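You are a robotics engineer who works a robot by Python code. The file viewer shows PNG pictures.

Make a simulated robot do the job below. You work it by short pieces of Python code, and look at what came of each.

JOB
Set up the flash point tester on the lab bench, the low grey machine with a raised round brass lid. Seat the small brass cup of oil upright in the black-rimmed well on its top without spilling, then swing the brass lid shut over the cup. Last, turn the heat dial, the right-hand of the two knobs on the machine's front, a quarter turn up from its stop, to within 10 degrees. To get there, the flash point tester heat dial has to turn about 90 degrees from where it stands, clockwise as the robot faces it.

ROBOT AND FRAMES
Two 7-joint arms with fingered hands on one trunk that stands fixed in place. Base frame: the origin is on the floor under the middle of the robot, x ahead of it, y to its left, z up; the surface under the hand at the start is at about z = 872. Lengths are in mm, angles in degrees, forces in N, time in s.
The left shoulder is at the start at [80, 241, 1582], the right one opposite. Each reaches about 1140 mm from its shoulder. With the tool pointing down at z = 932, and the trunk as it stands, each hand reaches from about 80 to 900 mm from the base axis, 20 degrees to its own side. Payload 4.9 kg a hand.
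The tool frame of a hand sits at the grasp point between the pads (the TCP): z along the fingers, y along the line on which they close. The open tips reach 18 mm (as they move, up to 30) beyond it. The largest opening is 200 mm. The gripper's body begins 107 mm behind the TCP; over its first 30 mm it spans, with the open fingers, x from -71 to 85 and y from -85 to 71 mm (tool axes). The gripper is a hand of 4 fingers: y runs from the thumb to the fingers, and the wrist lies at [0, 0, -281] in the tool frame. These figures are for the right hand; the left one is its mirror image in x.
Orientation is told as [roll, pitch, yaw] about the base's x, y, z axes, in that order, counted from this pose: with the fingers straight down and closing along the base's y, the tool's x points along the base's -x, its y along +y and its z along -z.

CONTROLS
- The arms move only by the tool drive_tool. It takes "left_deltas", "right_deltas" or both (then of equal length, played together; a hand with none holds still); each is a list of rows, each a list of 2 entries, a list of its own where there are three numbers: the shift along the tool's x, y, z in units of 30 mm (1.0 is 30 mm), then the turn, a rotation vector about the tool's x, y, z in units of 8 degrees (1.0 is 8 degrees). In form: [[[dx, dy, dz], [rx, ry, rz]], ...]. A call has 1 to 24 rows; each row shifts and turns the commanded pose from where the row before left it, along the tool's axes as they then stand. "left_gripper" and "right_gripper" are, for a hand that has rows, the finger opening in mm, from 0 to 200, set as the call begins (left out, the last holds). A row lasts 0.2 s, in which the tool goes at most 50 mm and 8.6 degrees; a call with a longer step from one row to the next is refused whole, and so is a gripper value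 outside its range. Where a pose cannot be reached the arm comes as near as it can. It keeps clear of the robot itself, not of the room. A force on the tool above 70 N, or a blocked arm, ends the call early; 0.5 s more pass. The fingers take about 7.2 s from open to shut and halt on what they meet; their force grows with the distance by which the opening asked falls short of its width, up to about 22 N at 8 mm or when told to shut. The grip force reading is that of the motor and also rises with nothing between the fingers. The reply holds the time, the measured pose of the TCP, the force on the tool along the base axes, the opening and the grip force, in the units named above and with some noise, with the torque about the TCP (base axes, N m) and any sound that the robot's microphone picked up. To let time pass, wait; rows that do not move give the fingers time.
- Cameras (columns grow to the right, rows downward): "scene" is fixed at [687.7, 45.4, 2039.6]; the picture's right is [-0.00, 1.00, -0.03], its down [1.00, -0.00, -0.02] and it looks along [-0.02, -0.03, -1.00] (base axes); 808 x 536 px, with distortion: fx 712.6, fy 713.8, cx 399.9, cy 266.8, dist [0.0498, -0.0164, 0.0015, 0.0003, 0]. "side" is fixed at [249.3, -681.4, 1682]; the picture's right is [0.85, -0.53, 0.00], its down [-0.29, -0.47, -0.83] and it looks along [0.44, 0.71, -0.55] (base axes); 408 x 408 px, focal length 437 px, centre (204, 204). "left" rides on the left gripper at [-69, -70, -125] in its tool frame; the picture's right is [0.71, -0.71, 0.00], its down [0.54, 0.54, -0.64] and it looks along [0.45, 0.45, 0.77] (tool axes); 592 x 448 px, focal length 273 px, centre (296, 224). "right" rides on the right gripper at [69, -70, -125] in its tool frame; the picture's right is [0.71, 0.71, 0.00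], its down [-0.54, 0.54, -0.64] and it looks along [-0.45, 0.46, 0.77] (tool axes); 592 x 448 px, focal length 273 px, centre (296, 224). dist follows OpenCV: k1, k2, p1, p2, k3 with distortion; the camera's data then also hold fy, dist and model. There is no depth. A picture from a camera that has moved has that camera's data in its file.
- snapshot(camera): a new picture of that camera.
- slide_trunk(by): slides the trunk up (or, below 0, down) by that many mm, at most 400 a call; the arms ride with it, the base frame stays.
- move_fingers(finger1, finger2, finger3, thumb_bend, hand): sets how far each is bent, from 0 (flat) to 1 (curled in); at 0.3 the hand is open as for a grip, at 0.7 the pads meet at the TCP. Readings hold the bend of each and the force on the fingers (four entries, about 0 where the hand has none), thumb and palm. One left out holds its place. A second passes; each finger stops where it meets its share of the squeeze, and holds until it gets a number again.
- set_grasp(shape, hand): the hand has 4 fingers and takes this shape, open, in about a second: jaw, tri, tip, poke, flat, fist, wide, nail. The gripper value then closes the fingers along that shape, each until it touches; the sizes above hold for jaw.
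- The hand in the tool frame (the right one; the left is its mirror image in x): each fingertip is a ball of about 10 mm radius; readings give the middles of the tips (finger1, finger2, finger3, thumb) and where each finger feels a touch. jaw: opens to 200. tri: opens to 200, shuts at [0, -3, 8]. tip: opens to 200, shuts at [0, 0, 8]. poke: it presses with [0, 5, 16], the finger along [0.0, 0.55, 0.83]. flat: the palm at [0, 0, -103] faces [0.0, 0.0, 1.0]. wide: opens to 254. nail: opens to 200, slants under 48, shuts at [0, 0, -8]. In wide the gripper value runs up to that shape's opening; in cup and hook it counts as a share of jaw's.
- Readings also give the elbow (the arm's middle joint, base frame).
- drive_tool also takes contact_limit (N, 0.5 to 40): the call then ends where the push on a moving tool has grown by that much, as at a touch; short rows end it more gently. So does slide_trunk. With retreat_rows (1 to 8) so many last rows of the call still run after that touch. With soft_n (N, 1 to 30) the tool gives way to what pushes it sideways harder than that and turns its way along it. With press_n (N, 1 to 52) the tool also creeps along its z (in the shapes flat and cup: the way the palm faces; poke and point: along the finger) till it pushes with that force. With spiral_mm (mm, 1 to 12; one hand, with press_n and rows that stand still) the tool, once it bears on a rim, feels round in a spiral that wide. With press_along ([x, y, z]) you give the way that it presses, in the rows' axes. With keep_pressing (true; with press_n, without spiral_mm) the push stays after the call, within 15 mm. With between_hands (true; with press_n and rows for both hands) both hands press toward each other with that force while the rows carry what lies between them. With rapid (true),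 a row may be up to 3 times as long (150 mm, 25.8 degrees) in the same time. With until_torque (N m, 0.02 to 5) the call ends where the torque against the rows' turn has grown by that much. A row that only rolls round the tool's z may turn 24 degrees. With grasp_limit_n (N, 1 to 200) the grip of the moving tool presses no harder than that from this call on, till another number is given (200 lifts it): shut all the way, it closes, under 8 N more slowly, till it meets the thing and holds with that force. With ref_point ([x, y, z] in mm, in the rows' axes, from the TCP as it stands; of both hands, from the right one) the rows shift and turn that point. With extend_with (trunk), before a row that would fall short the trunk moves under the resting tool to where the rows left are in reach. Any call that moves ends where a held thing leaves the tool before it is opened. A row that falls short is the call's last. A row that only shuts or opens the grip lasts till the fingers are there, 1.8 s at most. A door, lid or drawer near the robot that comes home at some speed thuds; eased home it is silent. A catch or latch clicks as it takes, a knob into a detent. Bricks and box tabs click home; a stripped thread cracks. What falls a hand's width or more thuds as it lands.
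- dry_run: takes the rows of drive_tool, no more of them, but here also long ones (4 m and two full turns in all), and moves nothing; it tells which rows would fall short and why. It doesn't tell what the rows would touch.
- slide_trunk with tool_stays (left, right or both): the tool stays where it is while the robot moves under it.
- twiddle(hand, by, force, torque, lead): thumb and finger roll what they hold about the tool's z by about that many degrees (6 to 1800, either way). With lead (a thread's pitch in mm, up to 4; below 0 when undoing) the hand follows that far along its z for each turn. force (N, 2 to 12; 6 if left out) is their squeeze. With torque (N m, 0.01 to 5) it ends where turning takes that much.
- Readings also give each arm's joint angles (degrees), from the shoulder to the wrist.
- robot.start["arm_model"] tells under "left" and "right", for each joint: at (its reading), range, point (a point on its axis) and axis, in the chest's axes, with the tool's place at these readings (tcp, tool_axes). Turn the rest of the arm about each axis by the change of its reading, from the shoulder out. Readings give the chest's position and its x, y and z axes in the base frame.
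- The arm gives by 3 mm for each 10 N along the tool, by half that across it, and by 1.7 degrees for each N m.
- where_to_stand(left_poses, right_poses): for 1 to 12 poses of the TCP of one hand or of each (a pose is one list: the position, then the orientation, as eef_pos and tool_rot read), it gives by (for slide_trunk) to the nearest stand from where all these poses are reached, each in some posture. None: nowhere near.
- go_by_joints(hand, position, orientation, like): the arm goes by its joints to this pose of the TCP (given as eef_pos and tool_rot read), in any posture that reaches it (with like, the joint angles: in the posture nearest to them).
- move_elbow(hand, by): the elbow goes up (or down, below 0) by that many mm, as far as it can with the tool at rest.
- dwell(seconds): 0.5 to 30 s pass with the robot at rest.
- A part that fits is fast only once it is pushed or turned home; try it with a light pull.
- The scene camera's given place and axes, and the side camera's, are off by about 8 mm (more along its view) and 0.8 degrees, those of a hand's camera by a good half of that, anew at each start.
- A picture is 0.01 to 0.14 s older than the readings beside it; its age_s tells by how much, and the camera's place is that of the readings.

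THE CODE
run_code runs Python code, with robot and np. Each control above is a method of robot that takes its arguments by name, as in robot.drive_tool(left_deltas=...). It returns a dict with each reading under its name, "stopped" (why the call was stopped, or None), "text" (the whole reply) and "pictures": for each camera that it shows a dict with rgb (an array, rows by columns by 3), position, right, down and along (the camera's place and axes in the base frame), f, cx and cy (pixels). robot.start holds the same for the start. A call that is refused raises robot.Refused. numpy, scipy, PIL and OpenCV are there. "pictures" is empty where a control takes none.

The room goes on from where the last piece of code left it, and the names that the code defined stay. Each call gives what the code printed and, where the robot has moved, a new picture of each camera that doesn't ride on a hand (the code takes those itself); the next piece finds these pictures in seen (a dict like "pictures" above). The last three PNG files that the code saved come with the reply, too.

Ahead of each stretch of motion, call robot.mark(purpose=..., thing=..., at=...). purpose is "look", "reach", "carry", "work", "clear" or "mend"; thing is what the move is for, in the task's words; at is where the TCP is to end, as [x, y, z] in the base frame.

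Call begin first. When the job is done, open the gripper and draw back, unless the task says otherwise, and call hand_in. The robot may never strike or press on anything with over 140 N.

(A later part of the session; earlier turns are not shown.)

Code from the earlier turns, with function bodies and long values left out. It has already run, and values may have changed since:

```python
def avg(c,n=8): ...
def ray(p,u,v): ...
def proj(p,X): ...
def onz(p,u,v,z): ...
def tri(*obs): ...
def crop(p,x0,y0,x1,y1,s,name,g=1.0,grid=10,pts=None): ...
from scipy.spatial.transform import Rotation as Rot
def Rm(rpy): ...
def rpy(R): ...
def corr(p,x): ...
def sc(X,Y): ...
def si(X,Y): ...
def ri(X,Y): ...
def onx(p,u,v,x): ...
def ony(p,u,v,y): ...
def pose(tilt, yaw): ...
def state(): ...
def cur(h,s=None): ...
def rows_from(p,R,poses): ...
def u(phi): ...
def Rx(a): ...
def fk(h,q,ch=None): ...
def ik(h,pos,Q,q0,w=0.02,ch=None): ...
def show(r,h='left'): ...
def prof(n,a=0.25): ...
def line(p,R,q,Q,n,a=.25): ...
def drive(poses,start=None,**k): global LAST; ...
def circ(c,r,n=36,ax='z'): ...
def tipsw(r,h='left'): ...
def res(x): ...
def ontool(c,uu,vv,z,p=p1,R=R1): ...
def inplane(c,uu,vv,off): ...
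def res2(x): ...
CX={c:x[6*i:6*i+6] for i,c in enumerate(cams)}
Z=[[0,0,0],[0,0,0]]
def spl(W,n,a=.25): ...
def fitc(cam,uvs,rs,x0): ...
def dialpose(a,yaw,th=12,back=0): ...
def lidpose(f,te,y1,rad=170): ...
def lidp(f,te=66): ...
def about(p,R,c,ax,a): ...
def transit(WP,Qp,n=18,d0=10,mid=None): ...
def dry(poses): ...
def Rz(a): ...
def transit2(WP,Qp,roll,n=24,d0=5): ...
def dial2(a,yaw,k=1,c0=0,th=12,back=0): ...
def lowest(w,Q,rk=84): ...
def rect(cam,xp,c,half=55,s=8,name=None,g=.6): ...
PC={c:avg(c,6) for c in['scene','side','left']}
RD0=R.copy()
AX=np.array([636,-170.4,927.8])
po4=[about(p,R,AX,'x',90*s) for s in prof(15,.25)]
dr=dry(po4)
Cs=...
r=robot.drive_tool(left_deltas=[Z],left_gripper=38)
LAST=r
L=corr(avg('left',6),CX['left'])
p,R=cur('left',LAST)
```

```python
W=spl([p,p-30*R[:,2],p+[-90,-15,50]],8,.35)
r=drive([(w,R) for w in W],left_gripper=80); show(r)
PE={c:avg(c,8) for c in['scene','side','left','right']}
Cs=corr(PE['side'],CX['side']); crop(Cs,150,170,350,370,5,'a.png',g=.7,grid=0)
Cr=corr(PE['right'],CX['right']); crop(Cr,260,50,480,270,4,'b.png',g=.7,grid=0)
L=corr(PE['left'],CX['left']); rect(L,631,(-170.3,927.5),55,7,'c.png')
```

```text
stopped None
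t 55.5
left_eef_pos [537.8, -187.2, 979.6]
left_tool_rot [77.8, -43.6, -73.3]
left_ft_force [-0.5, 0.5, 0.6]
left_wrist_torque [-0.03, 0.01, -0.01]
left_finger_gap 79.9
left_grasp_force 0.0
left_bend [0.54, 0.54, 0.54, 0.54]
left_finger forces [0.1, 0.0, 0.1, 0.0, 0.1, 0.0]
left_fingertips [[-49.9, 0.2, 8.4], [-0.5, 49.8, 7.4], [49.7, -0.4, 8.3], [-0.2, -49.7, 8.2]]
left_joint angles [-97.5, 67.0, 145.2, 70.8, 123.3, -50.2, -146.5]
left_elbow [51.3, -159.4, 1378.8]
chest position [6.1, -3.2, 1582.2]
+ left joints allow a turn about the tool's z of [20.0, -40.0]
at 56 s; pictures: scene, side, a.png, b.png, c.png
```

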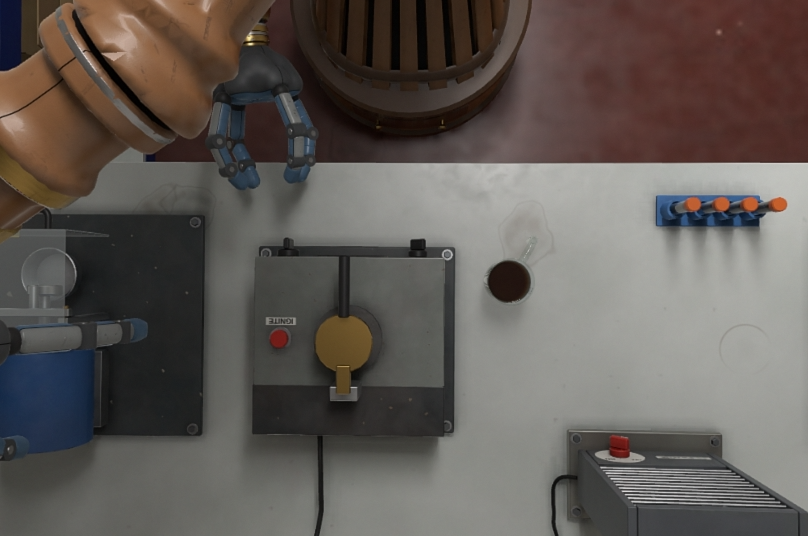

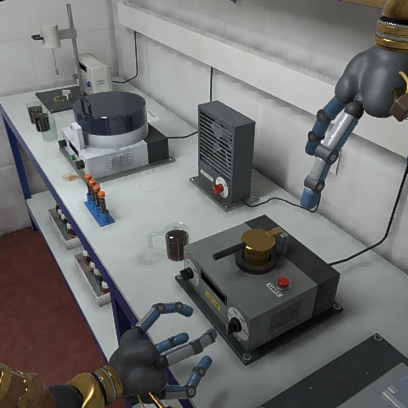

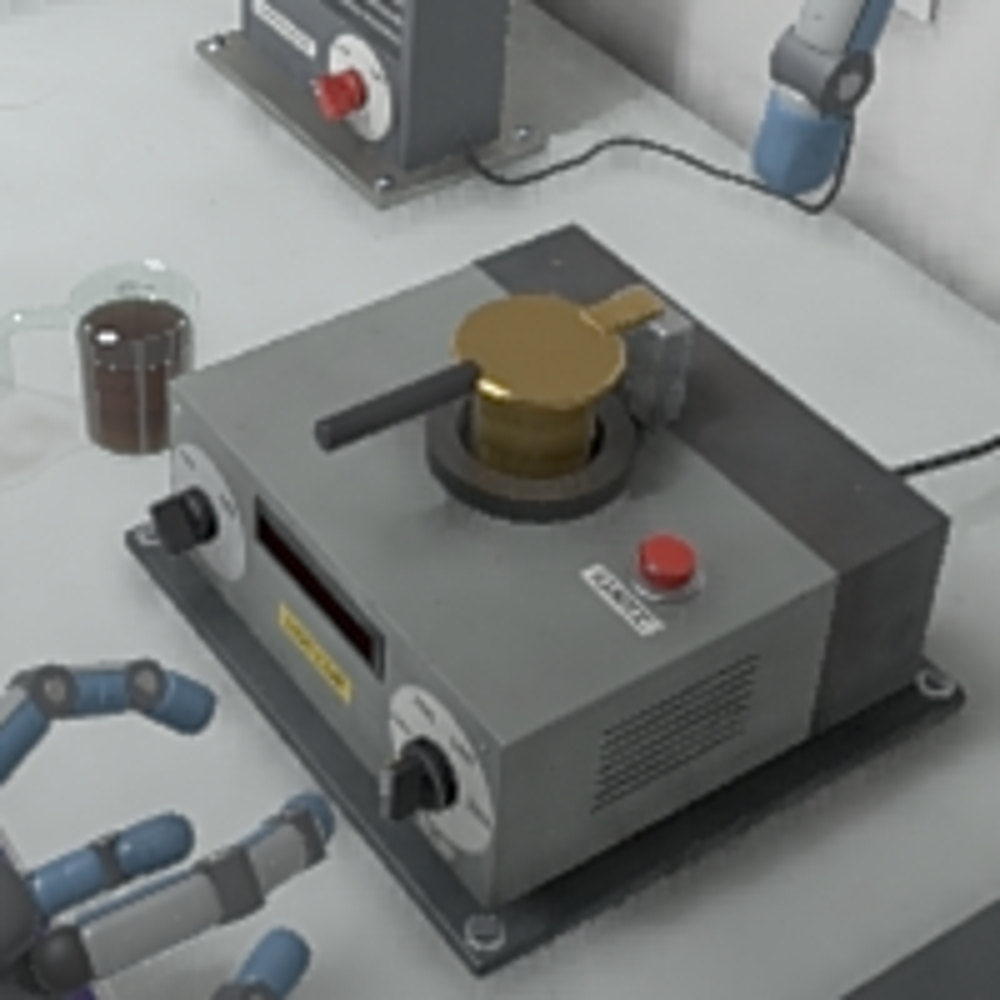

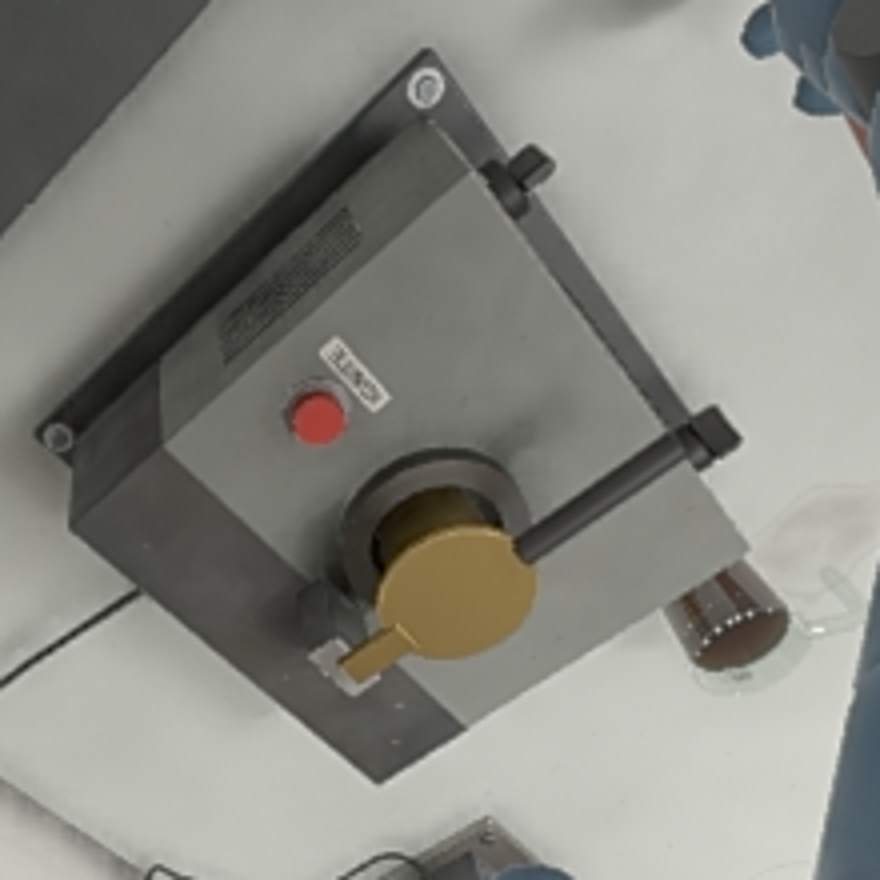

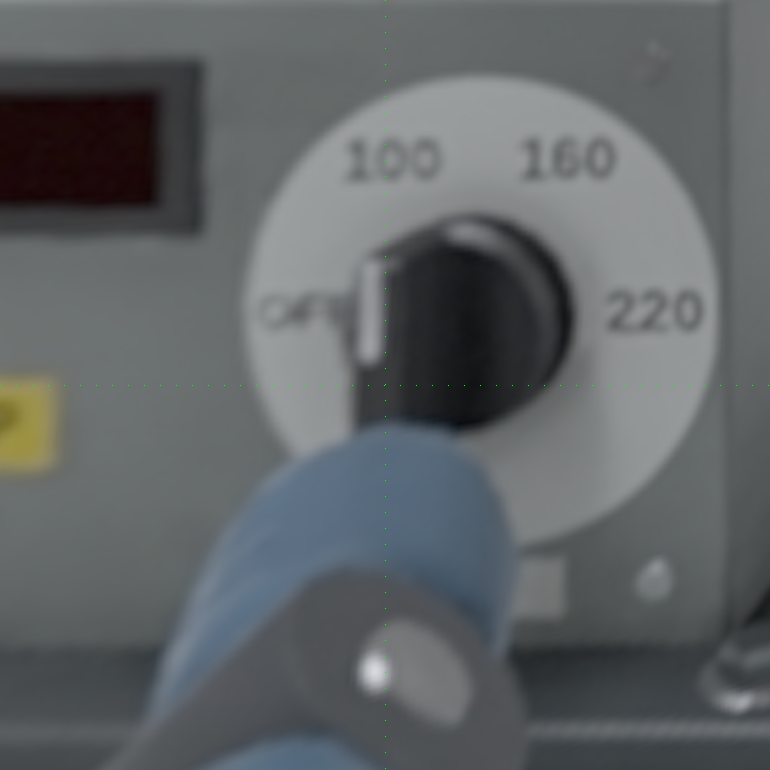

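Request:
hand_in()

```text
Handed in.
```

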